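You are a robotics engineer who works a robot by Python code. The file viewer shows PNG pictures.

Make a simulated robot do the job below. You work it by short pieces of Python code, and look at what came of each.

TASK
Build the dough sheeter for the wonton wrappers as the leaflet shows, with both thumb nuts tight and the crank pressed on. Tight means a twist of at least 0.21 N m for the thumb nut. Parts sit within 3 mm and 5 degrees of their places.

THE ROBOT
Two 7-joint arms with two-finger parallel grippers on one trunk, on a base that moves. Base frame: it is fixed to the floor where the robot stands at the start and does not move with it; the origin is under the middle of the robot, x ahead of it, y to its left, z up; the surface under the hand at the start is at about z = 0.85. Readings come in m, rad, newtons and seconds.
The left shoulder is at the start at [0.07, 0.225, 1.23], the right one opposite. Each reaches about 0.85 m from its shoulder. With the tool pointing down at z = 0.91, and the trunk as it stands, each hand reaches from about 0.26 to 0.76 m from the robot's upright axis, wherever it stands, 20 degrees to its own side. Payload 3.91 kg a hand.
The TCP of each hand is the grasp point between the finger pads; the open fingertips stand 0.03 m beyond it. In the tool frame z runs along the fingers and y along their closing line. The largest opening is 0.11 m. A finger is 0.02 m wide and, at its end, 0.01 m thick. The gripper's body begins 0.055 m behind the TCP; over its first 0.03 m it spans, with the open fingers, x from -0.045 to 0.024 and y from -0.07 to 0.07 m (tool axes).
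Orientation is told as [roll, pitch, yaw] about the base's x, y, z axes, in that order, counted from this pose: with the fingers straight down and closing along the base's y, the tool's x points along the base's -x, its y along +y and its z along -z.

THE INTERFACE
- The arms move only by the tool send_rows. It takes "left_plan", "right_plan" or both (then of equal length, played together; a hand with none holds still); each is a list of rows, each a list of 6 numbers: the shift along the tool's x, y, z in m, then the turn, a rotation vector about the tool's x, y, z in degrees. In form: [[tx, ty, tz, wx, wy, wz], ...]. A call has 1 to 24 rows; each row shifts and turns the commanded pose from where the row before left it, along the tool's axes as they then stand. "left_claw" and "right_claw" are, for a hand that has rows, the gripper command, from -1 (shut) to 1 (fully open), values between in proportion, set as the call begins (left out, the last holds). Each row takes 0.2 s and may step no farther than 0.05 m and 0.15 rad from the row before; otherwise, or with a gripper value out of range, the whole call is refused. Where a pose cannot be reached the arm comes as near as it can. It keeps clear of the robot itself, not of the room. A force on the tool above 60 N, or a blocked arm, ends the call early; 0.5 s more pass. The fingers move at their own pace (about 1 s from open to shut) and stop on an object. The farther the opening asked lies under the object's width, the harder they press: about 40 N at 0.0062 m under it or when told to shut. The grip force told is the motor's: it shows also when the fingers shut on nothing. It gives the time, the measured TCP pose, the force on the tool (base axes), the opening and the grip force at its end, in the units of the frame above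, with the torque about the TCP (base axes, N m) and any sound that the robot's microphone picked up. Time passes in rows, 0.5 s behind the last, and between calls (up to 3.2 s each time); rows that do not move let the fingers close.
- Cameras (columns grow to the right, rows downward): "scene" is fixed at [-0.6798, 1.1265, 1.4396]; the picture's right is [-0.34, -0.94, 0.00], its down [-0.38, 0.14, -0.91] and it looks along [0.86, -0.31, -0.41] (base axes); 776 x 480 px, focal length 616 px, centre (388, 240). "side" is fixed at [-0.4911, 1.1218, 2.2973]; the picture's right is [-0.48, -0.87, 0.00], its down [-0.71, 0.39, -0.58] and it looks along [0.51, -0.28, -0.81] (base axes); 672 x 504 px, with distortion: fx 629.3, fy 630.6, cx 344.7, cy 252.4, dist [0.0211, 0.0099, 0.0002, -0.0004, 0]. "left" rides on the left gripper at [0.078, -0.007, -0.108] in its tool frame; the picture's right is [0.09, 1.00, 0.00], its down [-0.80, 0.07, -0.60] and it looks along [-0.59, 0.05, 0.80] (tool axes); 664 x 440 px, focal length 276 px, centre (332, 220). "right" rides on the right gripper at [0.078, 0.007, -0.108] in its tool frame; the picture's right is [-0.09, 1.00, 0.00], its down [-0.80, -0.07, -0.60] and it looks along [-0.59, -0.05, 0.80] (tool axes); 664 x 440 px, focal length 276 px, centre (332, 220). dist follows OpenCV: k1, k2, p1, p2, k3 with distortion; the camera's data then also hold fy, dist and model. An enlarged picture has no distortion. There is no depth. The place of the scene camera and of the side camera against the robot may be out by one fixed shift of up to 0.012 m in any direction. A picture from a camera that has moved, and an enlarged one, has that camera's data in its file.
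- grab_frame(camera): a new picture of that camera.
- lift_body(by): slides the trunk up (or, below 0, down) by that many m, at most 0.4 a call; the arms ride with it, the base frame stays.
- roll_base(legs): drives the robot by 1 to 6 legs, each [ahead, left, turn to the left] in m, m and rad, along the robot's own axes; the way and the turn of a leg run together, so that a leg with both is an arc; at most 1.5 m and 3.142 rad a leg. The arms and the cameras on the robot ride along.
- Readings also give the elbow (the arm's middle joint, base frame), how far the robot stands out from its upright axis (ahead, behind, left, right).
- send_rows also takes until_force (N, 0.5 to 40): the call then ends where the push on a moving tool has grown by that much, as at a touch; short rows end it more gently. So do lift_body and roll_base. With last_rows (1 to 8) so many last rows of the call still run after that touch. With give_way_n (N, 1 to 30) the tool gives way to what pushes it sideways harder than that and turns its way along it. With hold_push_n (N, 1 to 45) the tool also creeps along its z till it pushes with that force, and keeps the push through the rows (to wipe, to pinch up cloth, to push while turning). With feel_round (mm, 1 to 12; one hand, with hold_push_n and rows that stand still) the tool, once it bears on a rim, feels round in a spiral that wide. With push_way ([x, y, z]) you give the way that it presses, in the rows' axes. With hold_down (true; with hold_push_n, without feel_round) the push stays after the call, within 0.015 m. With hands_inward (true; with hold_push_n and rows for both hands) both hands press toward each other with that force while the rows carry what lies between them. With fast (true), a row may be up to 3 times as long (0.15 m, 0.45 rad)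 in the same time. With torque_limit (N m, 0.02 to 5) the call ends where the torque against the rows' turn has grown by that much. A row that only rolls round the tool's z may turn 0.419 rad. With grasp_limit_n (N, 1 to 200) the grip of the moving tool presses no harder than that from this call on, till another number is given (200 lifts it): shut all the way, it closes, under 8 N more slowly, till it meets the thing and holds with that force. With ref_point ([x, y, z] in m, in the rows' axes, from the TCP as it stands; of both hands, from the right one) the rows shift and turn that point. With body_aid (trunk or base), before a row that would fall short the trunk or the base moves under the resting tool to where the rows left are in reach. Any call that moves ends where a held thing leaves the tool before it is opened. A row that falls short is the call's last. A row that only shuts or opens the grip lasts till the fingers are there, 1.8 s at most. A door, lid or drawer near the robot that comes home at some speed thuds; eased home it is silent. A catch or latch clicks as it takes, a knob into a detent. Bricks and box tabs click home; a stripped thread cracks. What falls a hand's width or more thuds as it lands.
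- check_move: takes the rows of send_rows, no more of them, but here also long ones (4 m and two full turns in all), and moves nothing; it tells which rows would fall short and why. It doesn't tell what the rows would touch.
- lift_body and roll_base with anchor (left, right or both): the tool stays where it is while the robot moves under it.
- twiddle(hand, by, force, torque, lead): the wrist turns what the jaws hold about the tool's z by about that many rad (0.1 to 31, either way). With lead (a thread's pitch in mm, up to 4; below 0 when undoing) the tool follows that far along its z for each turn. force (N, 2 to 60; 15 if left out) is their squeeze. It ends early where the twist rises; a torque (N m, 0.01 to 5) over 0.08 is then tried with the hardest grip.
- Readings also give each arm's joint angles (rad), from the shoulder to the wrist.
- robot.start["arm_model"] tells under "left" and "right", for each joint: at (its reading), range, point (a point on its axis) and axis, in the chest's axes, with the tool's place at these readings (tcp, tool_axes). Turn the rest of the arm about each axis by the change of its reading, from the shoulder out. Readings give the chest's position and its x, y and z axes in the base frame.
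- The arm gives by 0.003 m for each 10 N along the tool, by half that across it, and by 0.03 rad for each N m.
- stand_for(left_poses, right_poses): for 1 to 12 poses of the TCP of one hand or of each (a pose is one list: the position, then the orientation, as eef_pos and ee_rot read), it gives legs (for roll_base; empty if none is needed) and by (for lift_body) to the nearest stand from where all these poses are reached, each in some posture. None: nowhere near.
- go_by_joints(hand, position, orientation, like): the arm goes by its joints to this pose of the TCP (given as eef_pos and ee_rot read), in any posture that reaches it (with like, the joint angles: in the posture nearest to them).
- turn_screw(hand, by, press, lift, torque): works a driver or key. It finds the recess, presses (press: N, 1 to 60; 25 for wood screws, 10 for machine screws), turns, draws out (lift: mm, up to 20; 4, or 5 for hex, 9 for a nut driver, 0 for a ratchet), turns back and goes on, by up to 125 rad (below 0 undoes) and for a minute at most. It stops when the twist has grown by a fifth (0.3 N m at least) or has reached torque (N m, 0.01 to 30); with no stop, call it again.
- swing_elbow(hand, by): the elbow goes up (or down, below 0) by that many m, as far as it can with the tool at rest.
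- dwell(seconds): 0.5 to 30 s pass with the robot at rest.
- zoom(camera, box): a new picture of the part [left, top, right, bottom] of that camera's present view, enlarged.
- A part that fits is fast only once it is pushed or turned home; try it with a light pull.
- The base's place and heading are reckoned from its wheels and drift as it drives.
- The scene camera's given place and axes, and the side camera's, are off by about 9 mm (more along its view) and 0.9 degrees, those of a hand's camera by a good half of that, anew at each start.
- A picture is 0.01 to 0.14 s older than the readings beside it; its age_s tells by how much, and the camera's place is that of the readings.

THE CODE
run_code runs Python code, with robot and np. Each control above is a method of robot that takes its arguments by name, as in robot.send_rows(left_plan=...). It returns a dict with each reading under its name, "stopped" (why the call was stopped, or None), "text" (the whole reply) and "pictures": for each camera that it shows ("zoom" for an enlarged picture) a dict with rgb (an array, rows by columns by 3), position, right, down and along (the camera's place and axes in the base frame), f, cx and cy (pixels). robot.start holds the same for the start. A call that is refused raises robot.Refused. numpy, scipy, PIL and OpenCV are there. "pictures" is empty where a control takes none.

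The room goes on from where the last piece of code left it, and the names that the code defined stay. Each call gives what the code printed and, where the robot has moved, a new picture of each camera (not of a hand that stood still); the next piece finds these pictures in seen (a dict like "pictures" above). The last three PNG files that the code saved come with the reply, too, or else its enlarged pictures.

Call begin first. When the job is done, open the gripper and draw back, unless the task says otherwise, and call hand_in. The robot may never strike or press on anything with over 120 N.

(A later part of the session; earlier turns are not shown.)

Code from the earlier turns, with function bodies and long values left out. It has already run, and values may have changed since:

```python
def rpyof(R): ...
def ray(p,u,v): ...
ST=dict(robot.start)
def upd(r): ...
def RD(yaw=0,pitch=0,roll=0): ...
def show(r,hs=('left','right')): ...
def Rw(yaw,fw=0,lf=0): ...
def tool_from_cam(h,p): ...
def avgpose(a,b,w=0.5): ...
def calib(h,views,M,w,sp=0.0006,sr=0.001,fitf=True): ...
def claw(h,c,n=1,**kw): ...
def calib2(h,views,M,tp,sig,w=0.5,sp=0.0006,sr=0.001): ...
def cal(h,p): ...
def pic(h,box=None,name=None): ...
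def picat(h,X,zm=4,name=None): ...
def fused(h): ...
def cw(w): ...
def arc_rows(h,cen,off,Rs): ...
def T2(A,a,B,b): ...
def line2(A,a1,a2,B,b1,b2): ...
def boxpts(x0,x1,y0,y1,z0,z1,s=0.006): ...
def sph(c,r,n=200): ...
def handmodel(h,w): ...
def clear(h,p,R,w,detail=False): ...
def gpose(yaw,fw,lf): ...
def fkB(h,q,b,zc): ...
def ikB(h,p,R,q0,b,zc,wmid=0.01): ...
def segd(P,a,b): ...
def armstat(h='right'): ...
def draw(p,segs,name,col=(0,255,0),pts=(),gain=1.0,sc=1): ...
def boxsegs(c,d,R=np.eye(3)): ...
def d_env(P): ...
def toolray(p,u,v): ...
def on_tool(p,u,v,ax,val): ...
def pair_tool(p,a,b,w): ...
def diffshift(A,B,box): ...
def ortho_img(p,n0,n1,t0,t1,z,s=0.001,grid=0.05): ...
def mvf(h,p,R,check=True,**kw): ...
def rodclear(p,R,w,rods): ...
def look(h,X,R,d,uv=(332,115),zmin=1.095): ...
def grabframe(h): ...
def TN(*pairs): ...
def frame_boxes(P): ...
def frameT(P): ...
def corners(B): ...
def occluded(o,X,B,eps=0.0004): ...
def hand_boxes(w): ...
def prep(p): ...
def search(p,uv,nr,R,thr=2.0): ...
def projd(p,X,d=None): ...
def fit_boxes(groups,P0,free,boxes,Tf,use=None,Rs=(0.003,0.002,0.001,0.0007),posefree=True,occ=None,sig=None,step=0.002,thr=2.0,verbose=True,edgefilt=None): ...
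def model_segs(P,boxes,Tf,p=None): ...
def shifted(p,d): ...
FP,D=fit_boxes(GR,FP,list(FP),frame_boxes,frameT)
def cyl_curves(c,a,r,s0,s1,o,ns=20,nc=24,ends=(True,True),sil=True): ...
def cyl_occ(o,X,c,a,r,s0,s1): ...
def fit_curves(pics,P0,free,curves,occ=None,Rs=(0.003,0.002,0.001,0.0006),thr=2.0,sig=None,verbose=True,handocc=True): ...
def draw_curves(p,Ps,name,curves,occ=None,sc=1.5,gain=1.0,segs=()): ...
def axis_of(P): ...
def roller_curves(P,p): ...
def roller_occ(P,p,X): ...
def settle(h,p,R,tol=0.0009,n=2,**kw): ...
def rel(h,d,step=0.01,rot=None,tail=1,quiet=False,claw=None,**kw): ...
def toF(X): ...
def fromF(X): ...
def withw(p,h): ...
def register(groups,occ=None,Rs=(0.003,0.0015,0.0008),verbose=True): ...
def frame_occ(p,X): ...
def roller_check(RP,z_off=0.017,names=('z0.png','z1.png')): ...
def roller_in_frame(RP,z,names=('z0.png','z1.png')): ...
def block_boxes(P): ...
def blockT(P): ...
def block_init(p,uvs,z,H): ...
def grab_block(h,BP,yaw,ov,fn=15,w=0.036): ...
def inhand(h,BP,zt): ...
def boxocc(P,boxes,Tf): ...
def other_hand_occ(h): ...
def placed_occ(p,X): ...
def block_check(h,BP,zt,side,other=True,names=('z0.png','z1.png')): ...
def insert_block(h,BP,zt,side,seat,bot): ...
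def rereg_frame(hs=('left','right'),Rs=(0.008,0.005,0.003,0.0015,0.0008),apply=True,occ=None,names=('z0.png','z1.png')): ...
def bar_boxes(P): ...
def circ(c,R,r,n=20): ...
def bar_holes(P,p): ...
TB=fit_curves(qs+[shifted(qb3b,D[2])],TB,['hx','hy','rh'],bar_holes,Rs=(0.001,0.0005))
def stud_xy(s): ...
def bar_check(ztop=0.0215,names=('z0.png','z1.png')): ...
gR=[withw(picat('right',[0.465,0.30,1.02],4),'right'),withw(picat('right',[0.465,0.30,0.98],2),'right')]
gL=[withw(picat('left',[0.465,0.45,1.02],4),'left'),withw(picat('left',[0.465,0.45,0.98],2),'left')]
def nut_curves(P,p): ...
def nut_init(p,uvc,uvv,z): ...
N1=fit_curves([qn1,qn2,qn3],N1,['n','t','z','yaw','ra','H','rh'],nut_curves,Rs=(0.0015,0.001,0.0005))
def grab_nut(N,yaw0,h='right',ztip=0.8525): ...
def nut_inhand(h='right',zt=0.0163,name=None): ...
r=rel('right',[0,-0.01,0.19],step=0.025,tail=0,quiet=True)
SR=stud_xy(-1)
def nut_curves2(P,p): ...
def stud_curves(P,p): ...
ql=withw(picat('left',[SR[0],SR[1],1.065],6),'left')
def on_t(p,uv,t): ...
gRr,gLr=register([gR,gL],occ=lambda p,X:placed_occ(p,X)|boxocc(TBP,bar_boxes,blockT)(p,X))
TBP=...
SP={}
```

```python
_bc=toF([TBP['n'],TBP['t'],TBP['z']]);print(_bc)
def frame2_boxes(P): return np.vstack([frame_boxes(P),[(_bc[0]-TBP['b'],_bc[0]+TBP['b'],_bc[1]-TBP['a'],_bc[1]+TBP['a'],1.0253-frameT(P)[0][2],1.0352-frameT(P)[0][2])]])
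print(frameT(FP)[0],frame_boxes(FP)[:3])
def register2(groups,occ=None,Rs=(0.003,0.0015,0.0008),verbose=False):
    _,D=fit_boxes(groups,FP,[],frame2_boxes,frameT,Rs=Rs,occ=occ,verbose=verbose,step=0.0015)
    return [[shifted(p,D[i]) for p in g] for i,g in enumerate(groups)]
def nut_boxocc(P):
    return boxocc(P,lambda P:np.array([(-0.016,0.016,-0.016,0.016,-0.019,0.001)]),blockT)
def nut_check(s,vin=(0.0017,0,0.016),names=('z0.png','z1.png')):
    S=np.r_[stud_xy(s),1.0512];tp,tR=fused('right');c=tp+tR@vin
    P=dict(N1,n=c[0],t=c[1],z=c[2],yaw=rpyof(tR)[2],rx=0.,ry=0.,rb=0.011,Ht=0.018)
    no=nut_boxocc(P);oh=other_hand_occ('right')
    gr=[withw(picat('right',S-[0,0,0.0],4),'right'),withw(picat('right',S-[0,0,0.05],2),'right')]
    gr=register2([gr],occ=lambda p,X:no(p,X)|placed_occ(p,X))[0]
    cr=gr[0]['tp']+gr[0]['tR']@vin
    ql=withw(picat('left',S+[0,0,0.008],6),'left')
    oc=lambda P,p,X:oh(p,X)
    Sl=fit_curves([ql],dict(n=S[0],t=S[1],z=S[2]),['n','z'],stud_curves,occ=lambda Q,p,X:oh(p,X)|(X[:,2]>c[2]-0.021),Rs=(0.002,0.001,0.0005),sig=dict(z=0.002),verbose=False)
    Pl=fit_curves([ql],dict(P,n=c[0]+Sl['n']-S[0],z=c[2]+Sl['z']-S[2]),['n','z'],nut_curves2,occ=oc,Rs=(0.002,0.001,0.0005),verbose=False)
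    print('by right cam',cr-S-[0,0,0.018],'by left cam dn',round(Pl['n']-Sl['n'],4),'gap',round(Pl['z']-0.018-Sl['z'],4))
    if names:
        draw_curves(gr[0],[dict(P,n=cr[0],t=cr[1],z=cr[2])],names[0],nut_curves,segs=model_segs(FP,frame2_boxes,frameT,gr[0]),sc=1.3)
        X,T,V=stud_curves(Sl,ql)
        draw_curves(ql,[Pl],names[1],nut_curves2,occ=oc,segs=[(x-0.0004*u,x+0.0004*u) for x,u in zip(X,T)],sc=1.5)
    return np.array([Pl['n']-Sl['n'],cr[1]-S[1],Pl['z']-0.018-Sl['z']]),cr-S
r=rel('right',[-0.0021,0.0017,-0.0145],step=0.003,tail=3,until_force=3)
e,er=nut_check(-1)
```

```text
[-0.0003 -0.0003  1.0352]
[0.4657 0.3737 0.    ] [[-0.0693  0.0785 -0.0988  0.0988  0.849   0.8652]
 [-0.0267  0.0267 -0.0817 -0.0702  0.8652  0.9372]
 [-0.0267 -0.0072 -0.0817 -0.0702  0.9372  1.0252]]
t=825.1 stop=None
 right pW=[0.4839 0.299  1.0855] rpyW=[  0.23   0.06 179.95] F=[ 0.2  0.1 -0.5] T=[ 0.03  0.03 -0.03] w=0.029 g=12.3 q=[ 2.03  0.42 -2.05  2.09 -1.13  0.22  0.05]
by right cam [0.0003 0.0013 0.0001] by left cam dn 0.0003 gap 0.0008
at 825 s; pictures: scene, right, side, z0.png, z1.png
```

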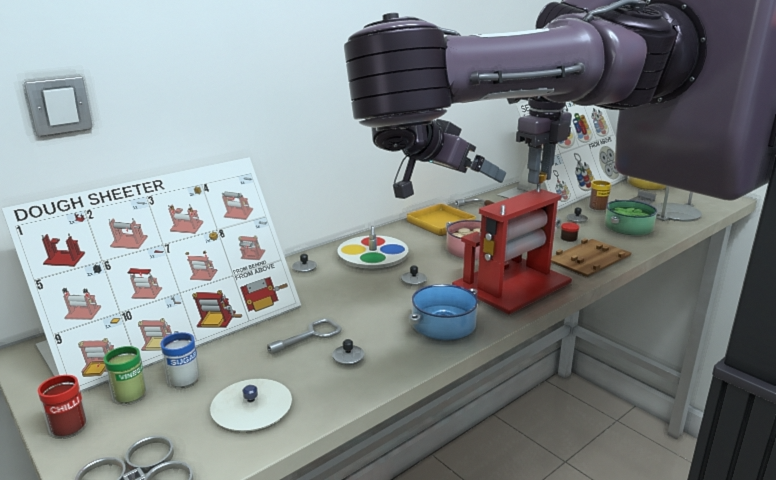

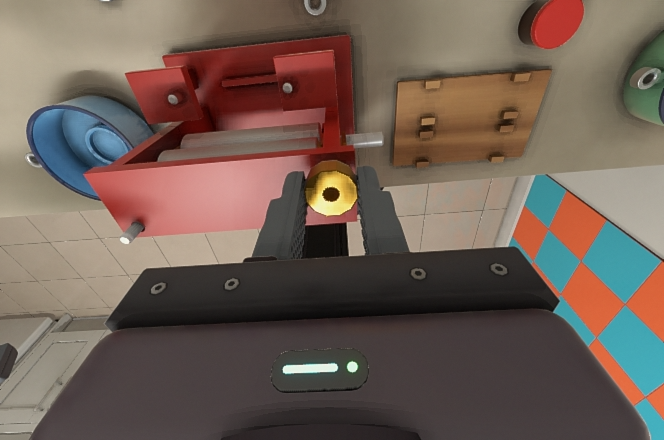

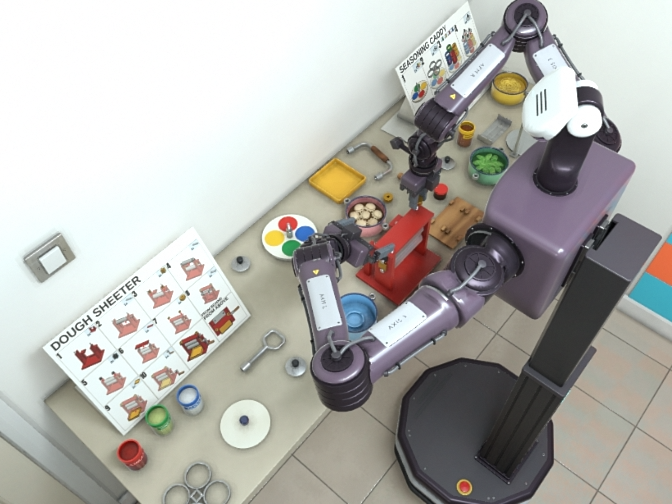

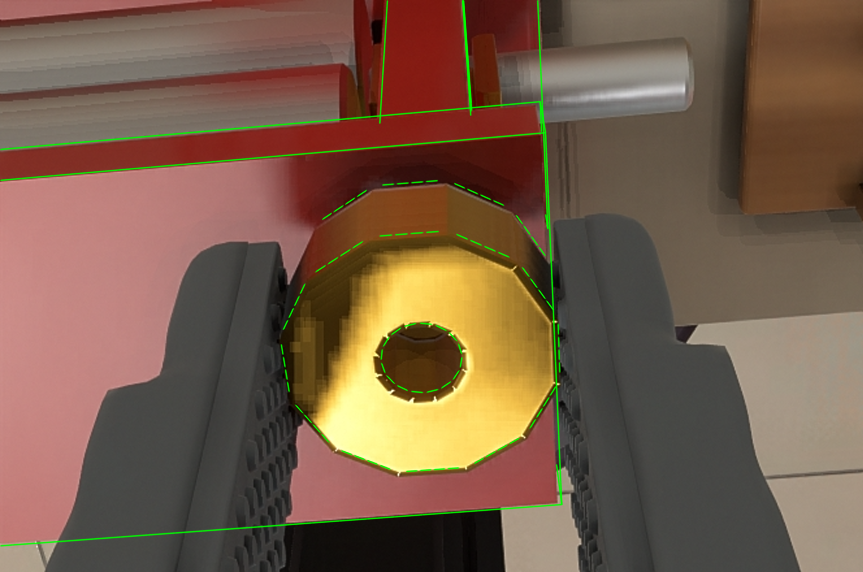

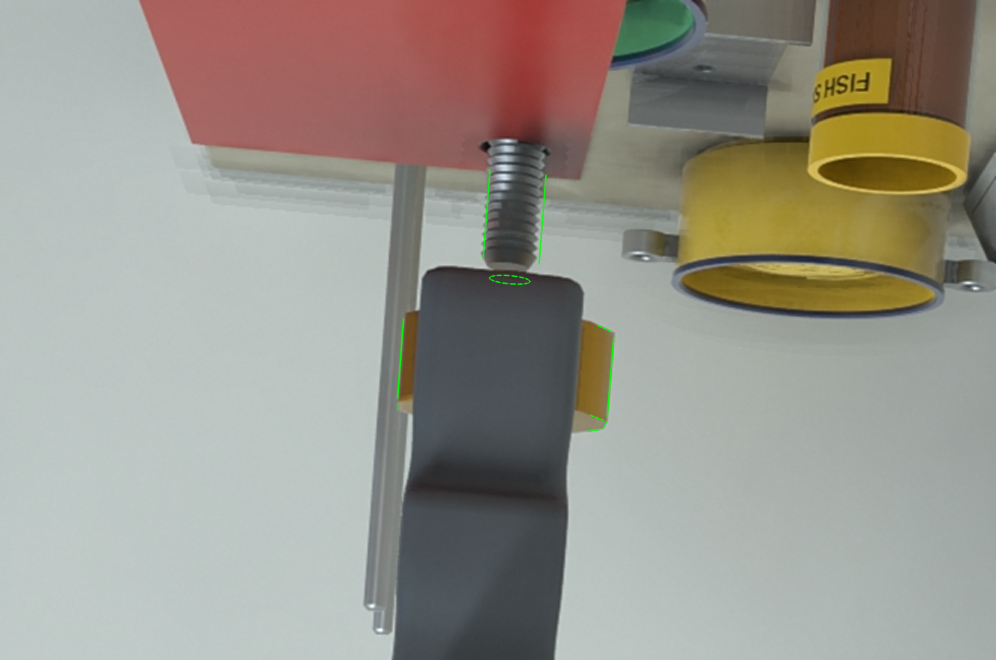

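```python
r=rel('right',[-0.0003,-0.0010,0],tail=2,quiet=True)
e,er=nut_check(-1,names=())
r=rel('right',[0,0,-0.008],step=0.0006,until_force=3,tail=2)
e,er=nut_check(-1)
```

```text
by right cam [-0.0003  0.0012  0.0011] by left cam dn -0.0005 gap 0.0026
t=828.7 stop=stopped in row 8 (right hand): the force on the tool changed by as much as was asked; the commanded pose now lies on the row's line, as far along as the tool got
 right pW=[0.4843 0.2992 1.082 ] rpyW=[  0.46   0.   179.83] F=[-0.2 -0.7 -0.5] T=[-0.02 -0.   -0.01] w=0.029 g=12.1 q=[ 2.02  0.42 -2.05  2.08 -1.13  0.22  0.05]
 >stopped in row 8 (right hand): the force on the tool changed by as much as was asked; the commanded pose now lies on the row's line, as far along as the tool got
by right cam [ 0.0008  0.0013 -0.0024] by left cam dn 0.0012 gap -0.0023
at 829 s; pictures: scene, right, side, z0.png, z1.png
```

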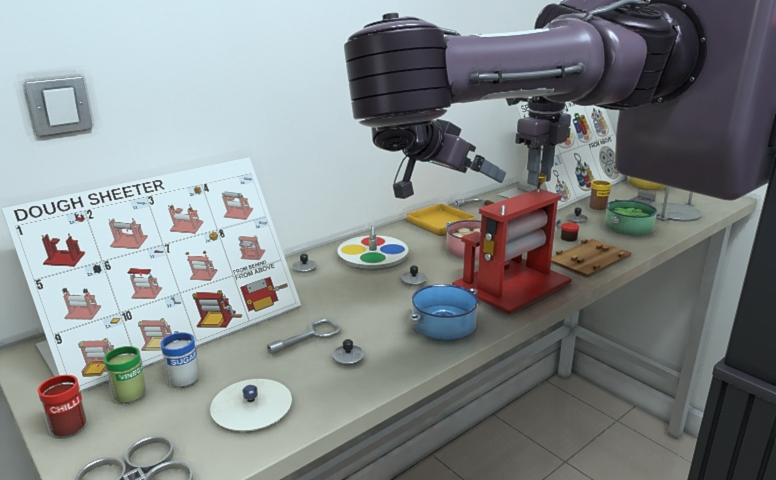

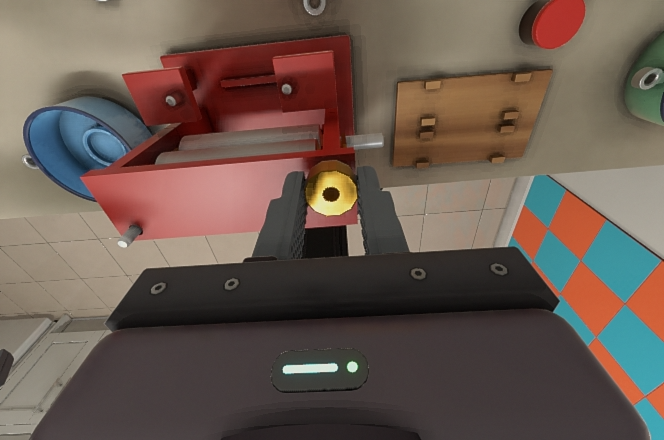

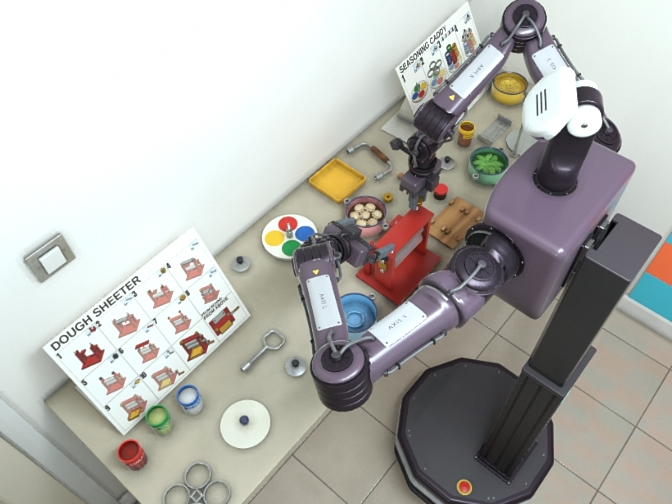

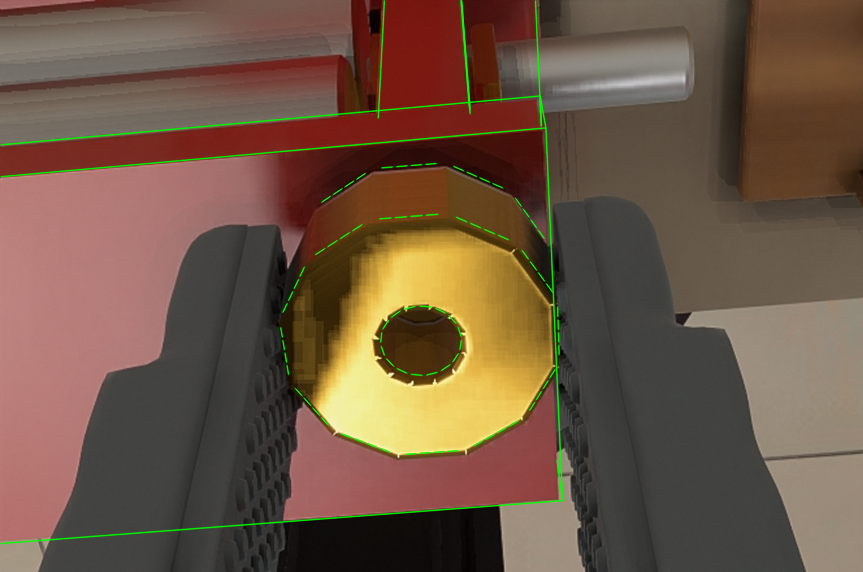

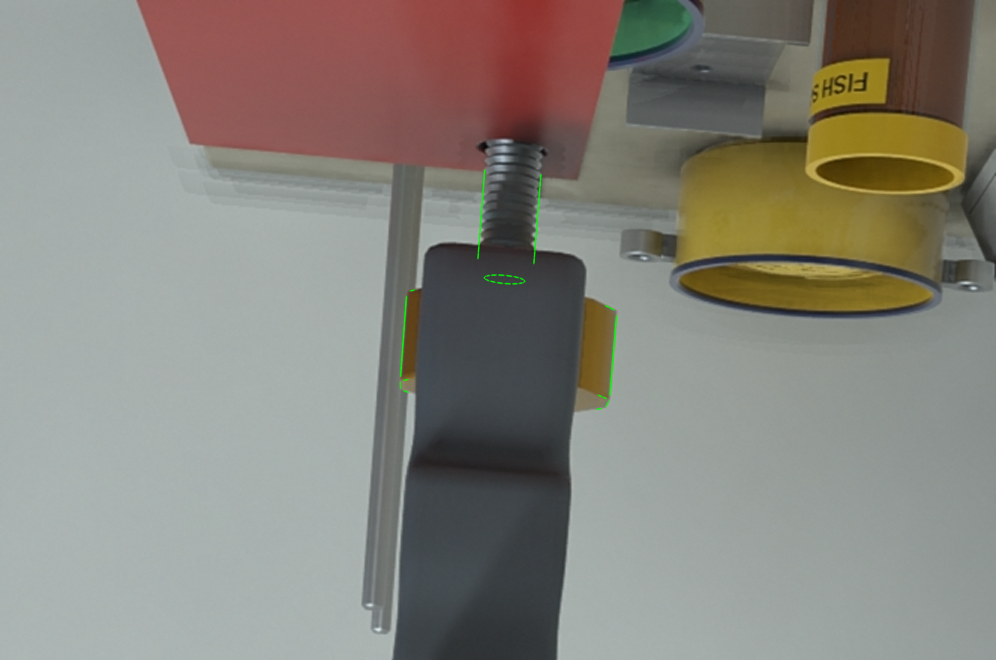

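```python
r=rel('right',[-0.0009,-0.0013,0.0],tail=3)
e,er=nut_check(-1,names=())
r=rel('right',[0,0,-0.006],step=0.0005,until_force=3.5,tail=2)
e,er=nut_check(-1)
```

```text
t=830.2 stop=None
 right pW=[0.482  0.2969 1.084 ] rpyW=[  0.17   0.11 179.95] F=[-0.4 -0.1 -0.4] T=[ 0.02 -0.02 -0.01] w=0.029 g=12.1 q=[ 2.03  0.43 -2.05  2.1  -1.13  0.22  0.05]
by right cam [-0.0013  0.     -0.0016] by left cam dn -0.0016 gap -0.0017
t=833.2 stop=None
 right pW=[0.4814 0.2975 1.0776] rpyW=[  0.11   0.17 179.95] F=[ 0.   1.2 -0.8] T=[ 0.05 -0.02  0.02] w=0.029 g=11.7 q=[ 2.01  0.43 -2.06  2.09 -1.12  0.2   0.05]
by right cam [-0.0014  0.0001 -0.0087] by left cam dn -0.0014 gap -0.0078
at 833 s; pictures: scene, right, side, z0.png, z1.png
```

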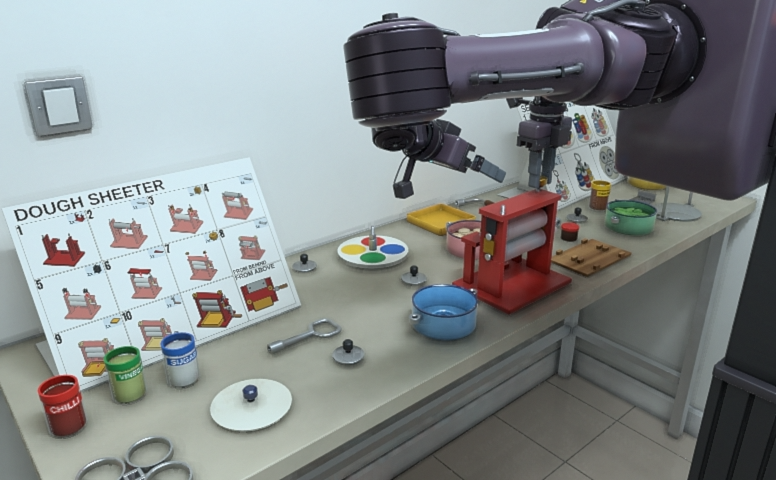

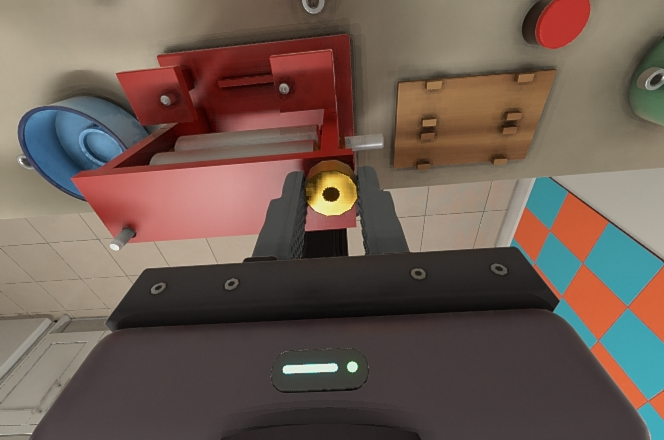

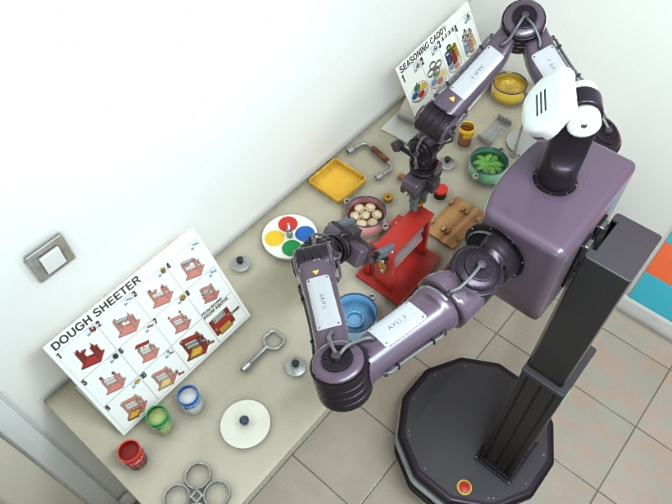

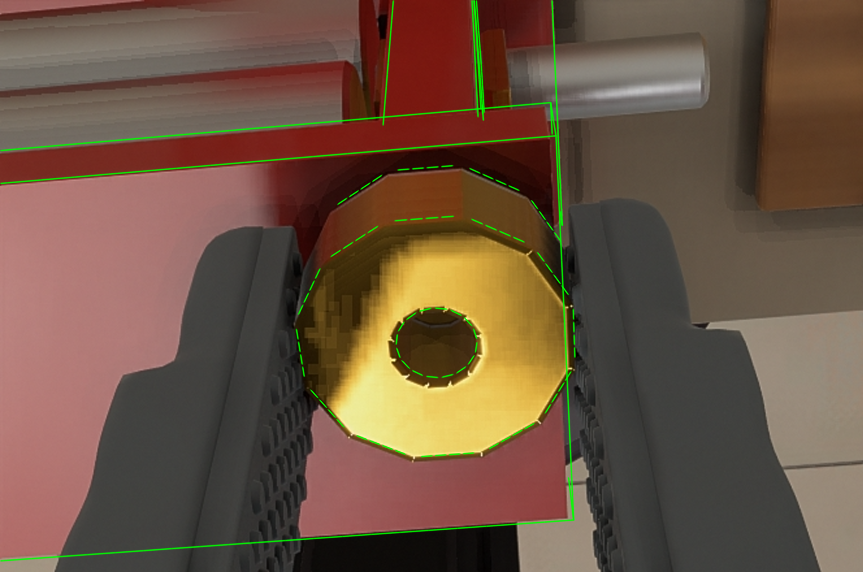

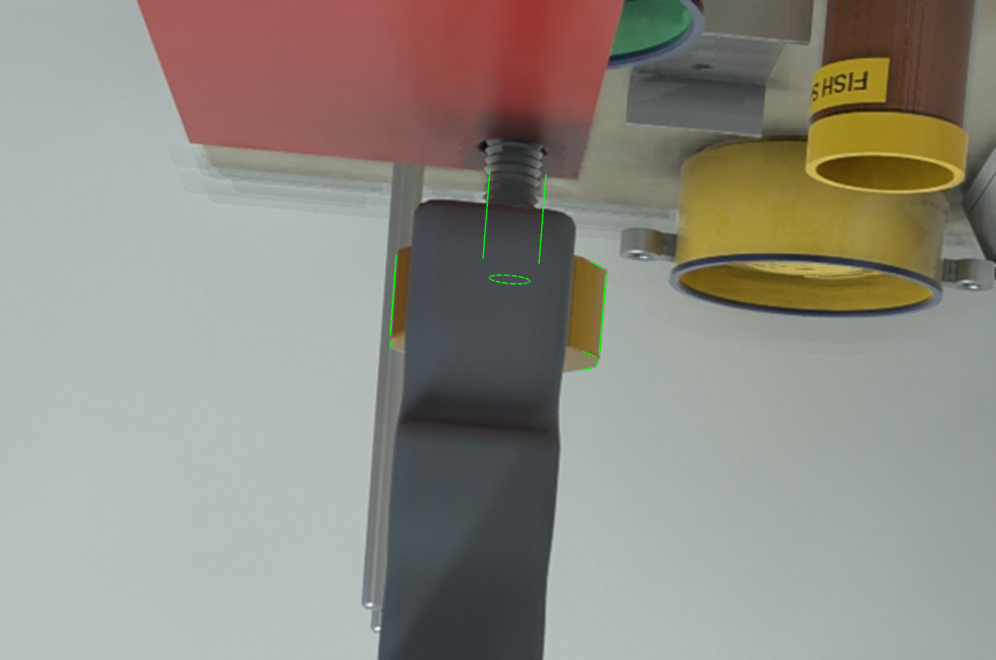

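```python
r=rel('right',[0.0007,0,-0.0007],step=0.0005,until_force=3.5,tail=1)
if not r['stopped']: r=rel('right',[0,0,-0.007],step=0.0005,until_force=3.5,tail=2)
e,er=nut_check(-1)
```

```text
t=834.0 stop=None
 right pW=[0.4816 0.2975 1.0765] rpyW=[  0.11   0.17 179.95] F=[ 0.5  2.  -0.5] T=[ 0.08 -0.06 -0.03] w=0.029 g=11.9 q=[ 2.01  0.43 -2.06  2.09 -1.12  0.2   0.05]
t=836.2 stop=stopped in row 8 (right hand): the force on the tool changed by as much as was asked; the commanded pose now lies on the row's line, as far along as the tool got
 right pW=[0.4835 0.2969 1.0727] rpyW=[  0.11   0.11 179.95] F=[ 0.2  1.8 -1.4] T=[ 0.05 -0.01  0.01] w=0.029 g=11.8 q=[ 2.    0.42 -2.07  2.09 -1.11  0.19  0.04]
 >stopped in row 8 (right hand): the force on the tool changed by as much as was asked; the commanded pose now lies on the row's line, as far along as the tool got
by right cam [-0.0005  0.0005 -0.0124] by left cam dn -0.0002 gap -0.0125
at 836 s; pictures: scene, right, side, z0.png, z1.png
```

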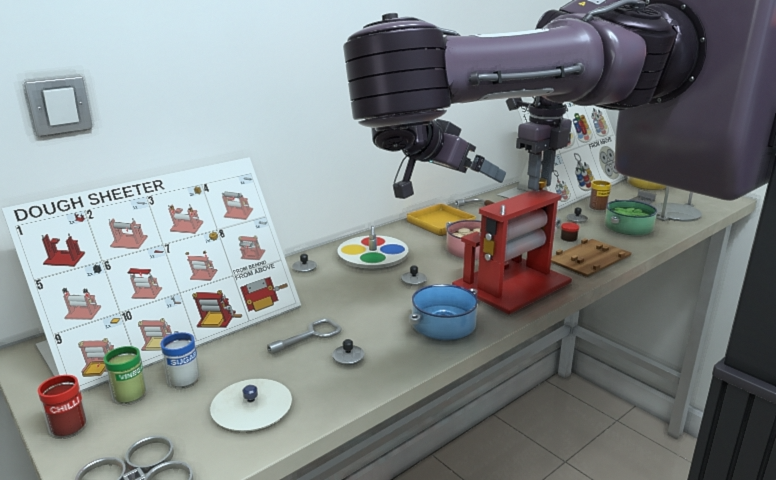

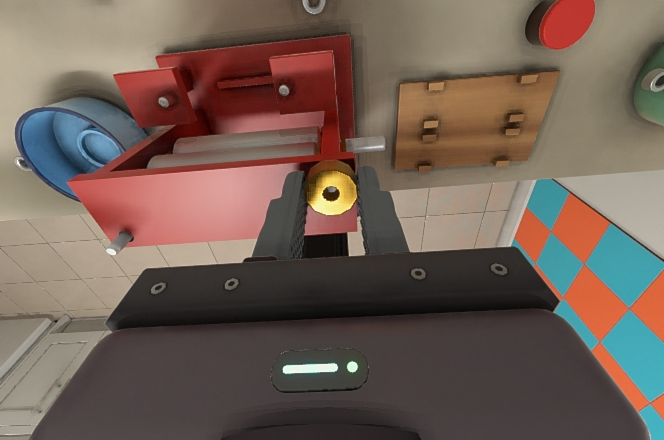

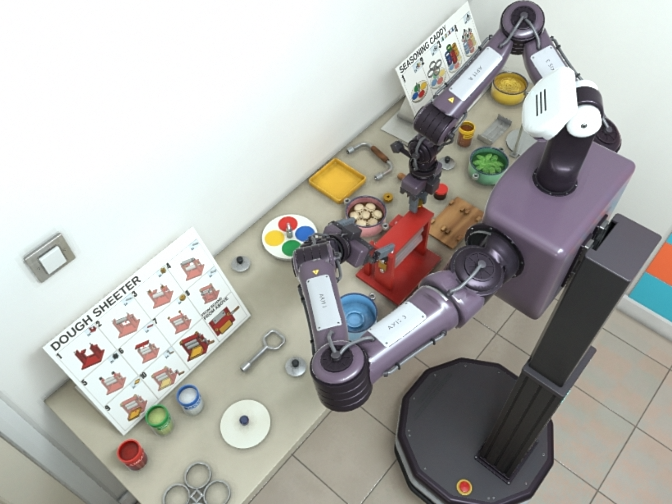

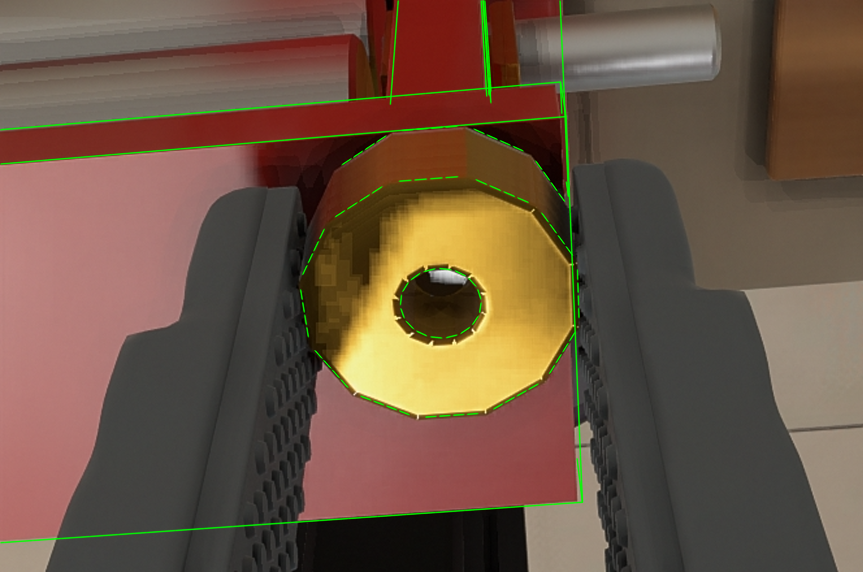

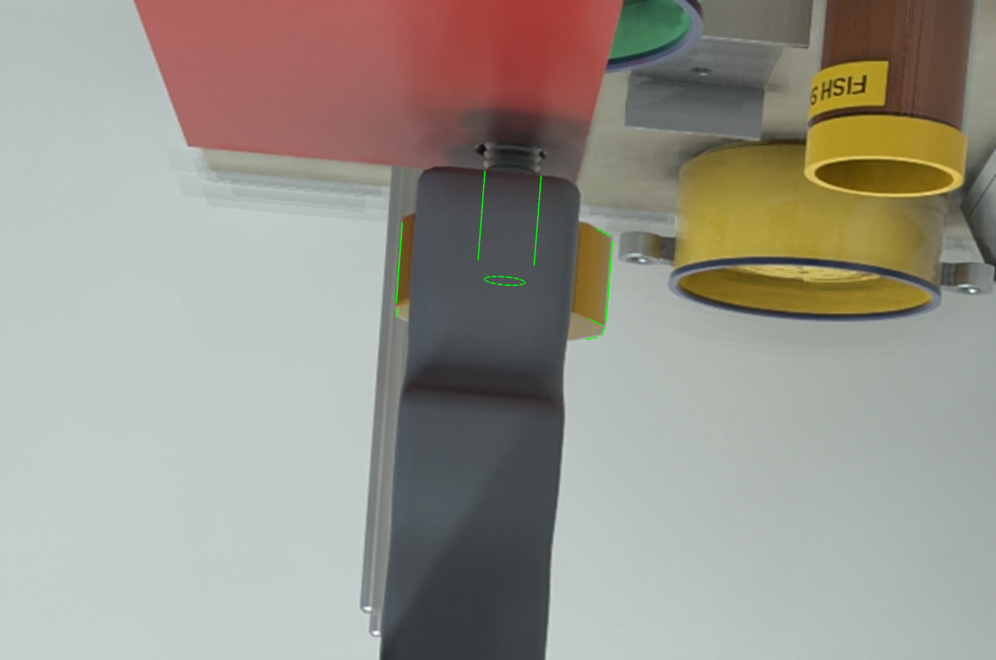

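```python
r=rel('right',[0,0.0005,-0.003],step=0.0005,until_force=4,tail=2)
print(fused('right')[0])
r=claw('right',cw(0.038),5);show(r,('right',))
e,er=nut_check(-1)
P,v=nut_inhand(name='a.png')
```

```text
t=837.5 stop=stopped in row 4 (right hand): the force on the tool changed by as much as was asked; the commanded pose now lies on the row's line, as far along as the tool got
 right pW=[0.4836 0.2968 1.0727] rpyW=[   0.      0.11 -179.99] F=[ 1.1  1.8 -1.2] T=[ 0.03 -0.06  0.02] w=0.029 g=12.1 q=[ 2.    0.42 -2.07  2.09 -1.11  0.19  0.04]
 >stopped in row 4 (right hand): the force on the tool changed by as much as was asked; the commanded pose now lies on the row's line, as far along as the tool got
[0.4827 0.2972 1.0734]
t=839.0 stop=None
 right pW=[0.4814 0.2968 1.0723] rpyW=[   0.06    0.   -179.99] F=[1.1 0.5 0.6] T=[-0.04  0.01  0.  ] w=0.0376 g=0.0 q=[ 2.    0.42 -2.07  2.09 -1.11  0.19  0.04]
by right cam [-0.0012 -0.0002 -0.0128] by left cam dn -0.0005 gap -0.0127
nut in tool [-0.0017 -0.0013  0.0217]
at 839 s; pictures: scene, right, side, z0.png, z1.png, a.png
```

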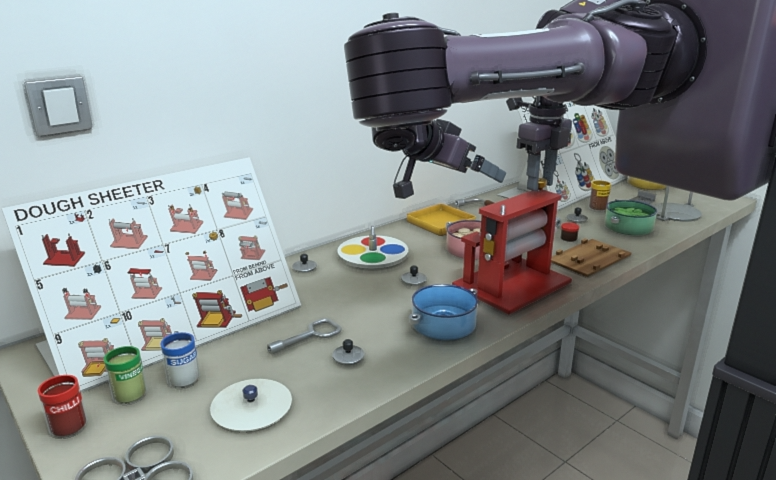

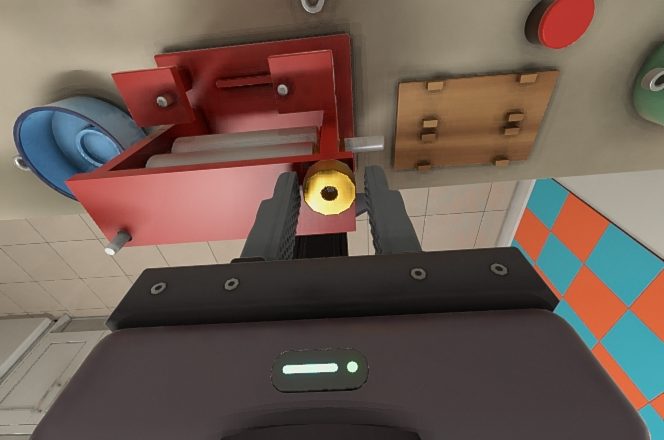

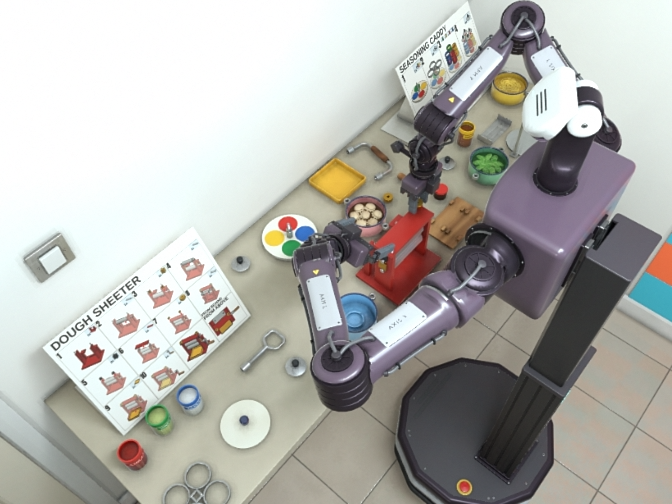

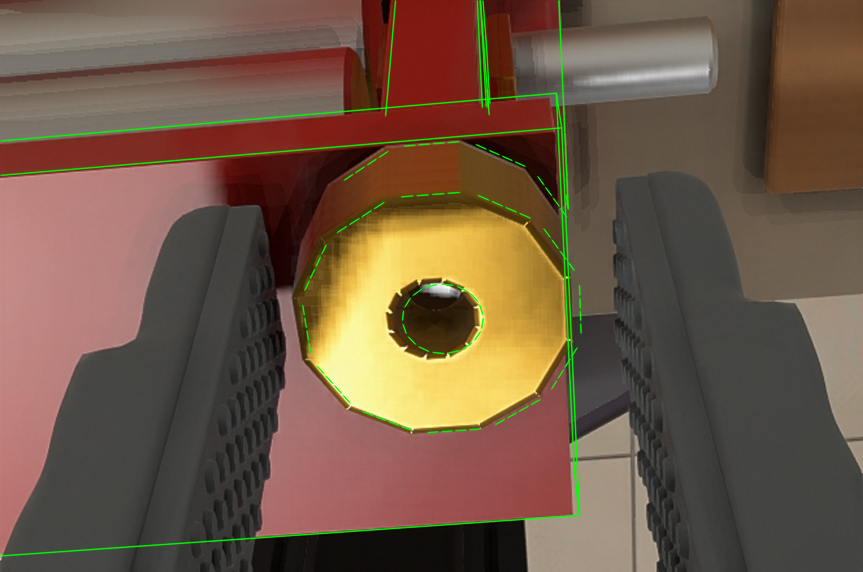

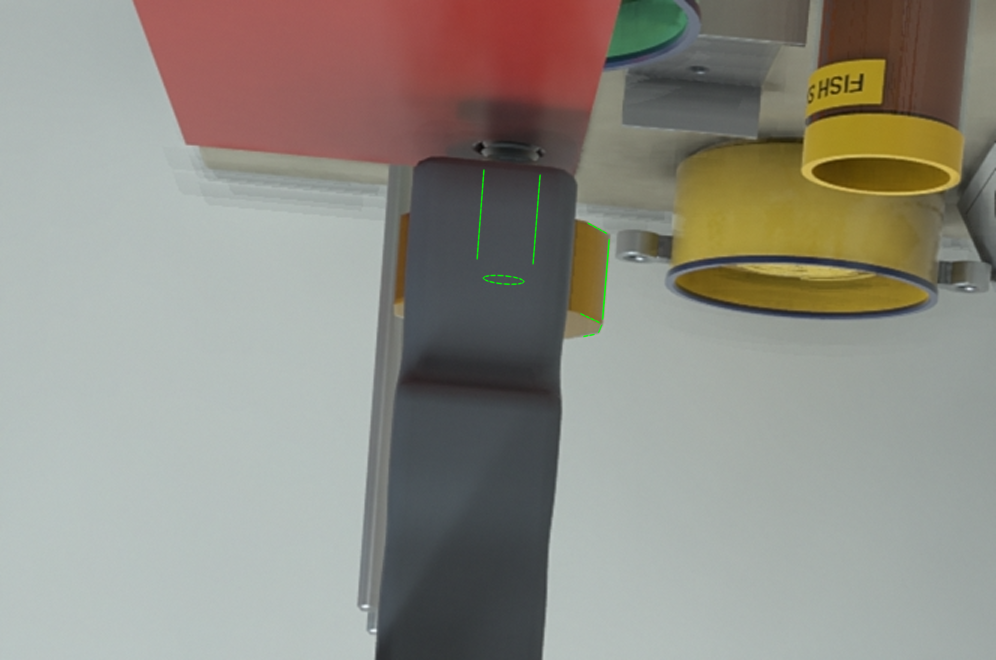

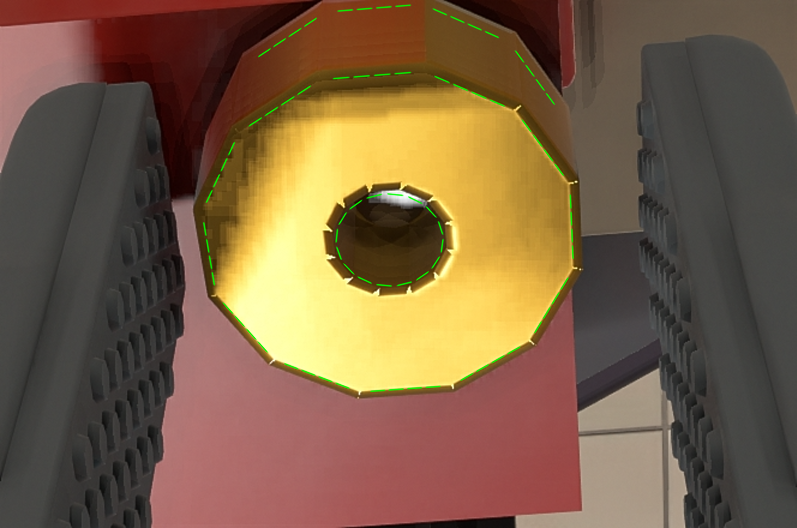

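```python
r=rel('right',[0.0027,0.0010,0],tail=3)
def tool_on_stud(s,name=None):
    S=np.r_[stud_xy(s),1.0512];tp,tR=fused('right')
    P=dict(N1,n=S[0],t=S[1],z=1.056,yaw=0.,rx=0.,ry=0.);no=nut_boxocc(P)
    gr=[withw(picat('right',S,4),'right'),withw(picat('right',S-[0,0,0.05],2),'right')]
    gr=register2([gr],occ=lambda p,X:no(p,X)|placed_occ(p,X))[0]
    print('TCP-stud',gr[0]['tp']-S)
    if name: draw(gr[0],model_segs(FP,frame2_boxes,frameT,gr[0]),name,sc=1.2)
    return gr[0]['tp']-S
d=tool_on_stud(-1)
picat('left',np.r_[SR,1.05],6,'z0.png')
if np.abs(d[:2]).max()<0.001:
    r=upd(robot.twiddle(hand='right',by=6.28,force=12,torque=0.3,lead=1.25));print(r['text']);show(r,('right',))
    picat('left',np.r_[SR,1.05],6,'z1.png');picat('right',np.r_[SR,1.05],5,'a.png')
```

```text
t=839.9 stop=None
 right pW=[0.4857 0.2993 1.072 ] rpyW=[   0.06    0.   -179.99] F=[ 0.1  0.9 -0.2] T=[-0.05  0.04 -0.01] w=0.0376 g=0.0 q=[ 2.    0.42 -2.07  2.08 -1.11  0.19  0.04]
TCP-stud [-0.      0.0009  0.021 ]
time: 868.1
left_eef_pos: [0.2978, 0.7142, 1.1345]
left_ee_rot: [-0.012, -1.049, -1.13]
left_force: [-0.6, 0.2, -0.1]
left_mean force: [0.03, 0.31, 0.0]
left_wrist_torque: [0.0, 0.05, -0.03]
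left_grip_width: 0.1095
left_grip_force: 0.0
left_joint angles: [1.803, 1.456, -2.049, 2.185, -0.583, 0.642, 0.927]
left_elbow: [-0.0948, 0.9423, 1.3483]
right_eef_pos: [0.3949, 0.5169, 1.0711]
right_ee_rot: [0.006, 0.0, -2.7]
right_force: [-0.9, -0.1, 0.0]
right_mean force: [-0.4, -0.12, -0.39]
right_wrist_torque: [0.01, 0.0, 0.02]
right_grip_width: 0.0448
right_grip_force: 0.1
right_joint angles: [1.689, 0.506, -1.723, 2.033, -1.445, 0.045, -0.047]
right_elbow: [0.4749, 0.2449, 1.3735]
trunk travel left (down, up): [-0.844, 0.096]
robot x, y, heading: [0.0199, 0.4197, 0.445]
stands out: [0.487, 0.265, 0.592, 0.416]
chest position: [0.0201, 0.4212, 1.3457]
chest axes: [[0.9037, 0.4281, -0.0034], [-0.4281, 0.9037, -0.0011], [0.0026, 0.0024, 1.0]]
fingers rolled: 6.283
strokes: 4
t=868.1 stop=None
 right pW=[0.4844 0.2977 1.0711] rpyW=[   0.34    0.   -179.82] F=[-0.9  0.3  0. ] T=[ 0.01 -0.    0.02] w=0.0448 g=0.1 q=[ 1.69  0.51 -1.72  2.03 -1.44  0.04 -0.05]
 >fingers rolled: 6.283
 >strokes: 4
at 868 s; pictures: scene, right, side, z0.png, z1.png, a.png
```

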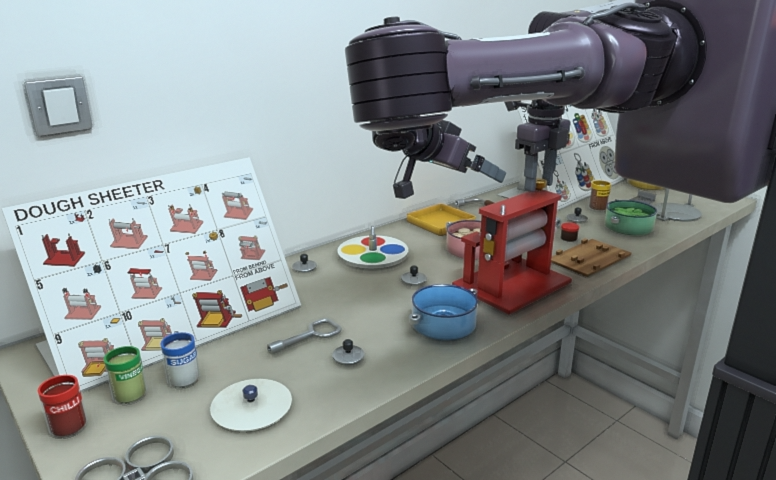

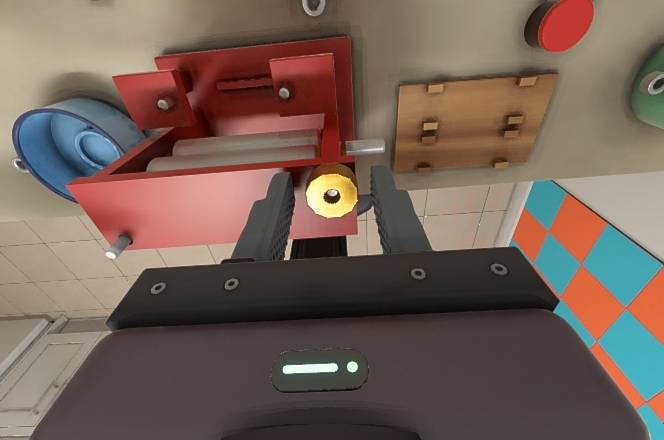

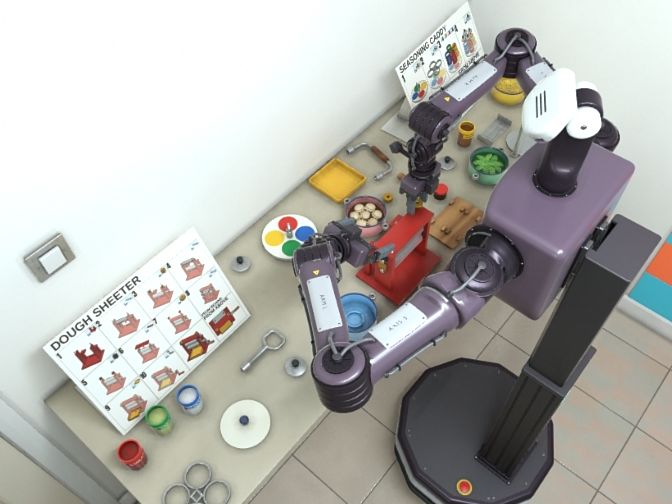

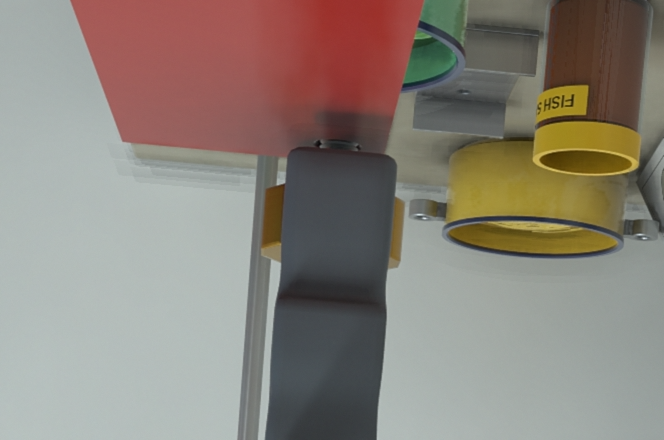

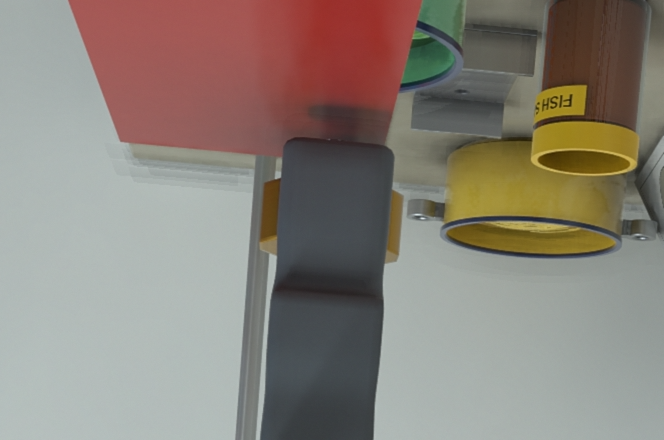

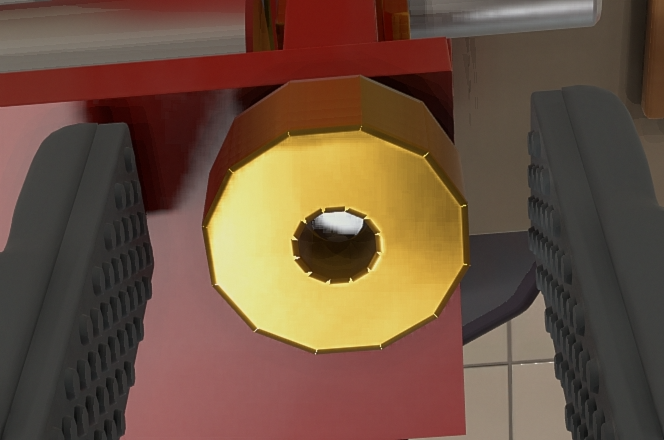

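```python
r=rel('right',[0,0,0.001],tail=1,quiet=True)
r=upd(robot.twiddle(hand='right',by=22,force=12,torque=0.3,lead=1.25));show(r,('right',));print({k:v for k,v in r.items() if k not in('text','pictures') and not k.startswith(('left','right','chest'))})
picat('left',np.r_[SR,1.05],6,'z1.png');picat('right',np.r_[SR,1.05],5,'a.png')
```

```text
t=930.7 stop=None
 right pW=[0.4833 0.2962 1.0704] rpyW=[-0.06  0.52 29.54] F=[0.8 0.5 0.4] T=[-0.03  0.01  0.  ] w=0.0448 g=0.1 q=[ 1.63  0.51 -1.7   2.02 -1.46  0.01  2.57]
 >fingers rolled: 18.326
 >strokes: 7
{'stopped': None, 'time': 930.7, 'trunk travel left (down, up)': [-0.846, 0.094], 'robot x, y, heading': [0.0199, 0.4197, 0.445], 'stands out': [0.451, 0.265, 0.592, 0.418], 'fingers rolled': 18.326, 'strokes': 7}
at 931 s; pictures: scene, right, side, z1.png, a.png
```

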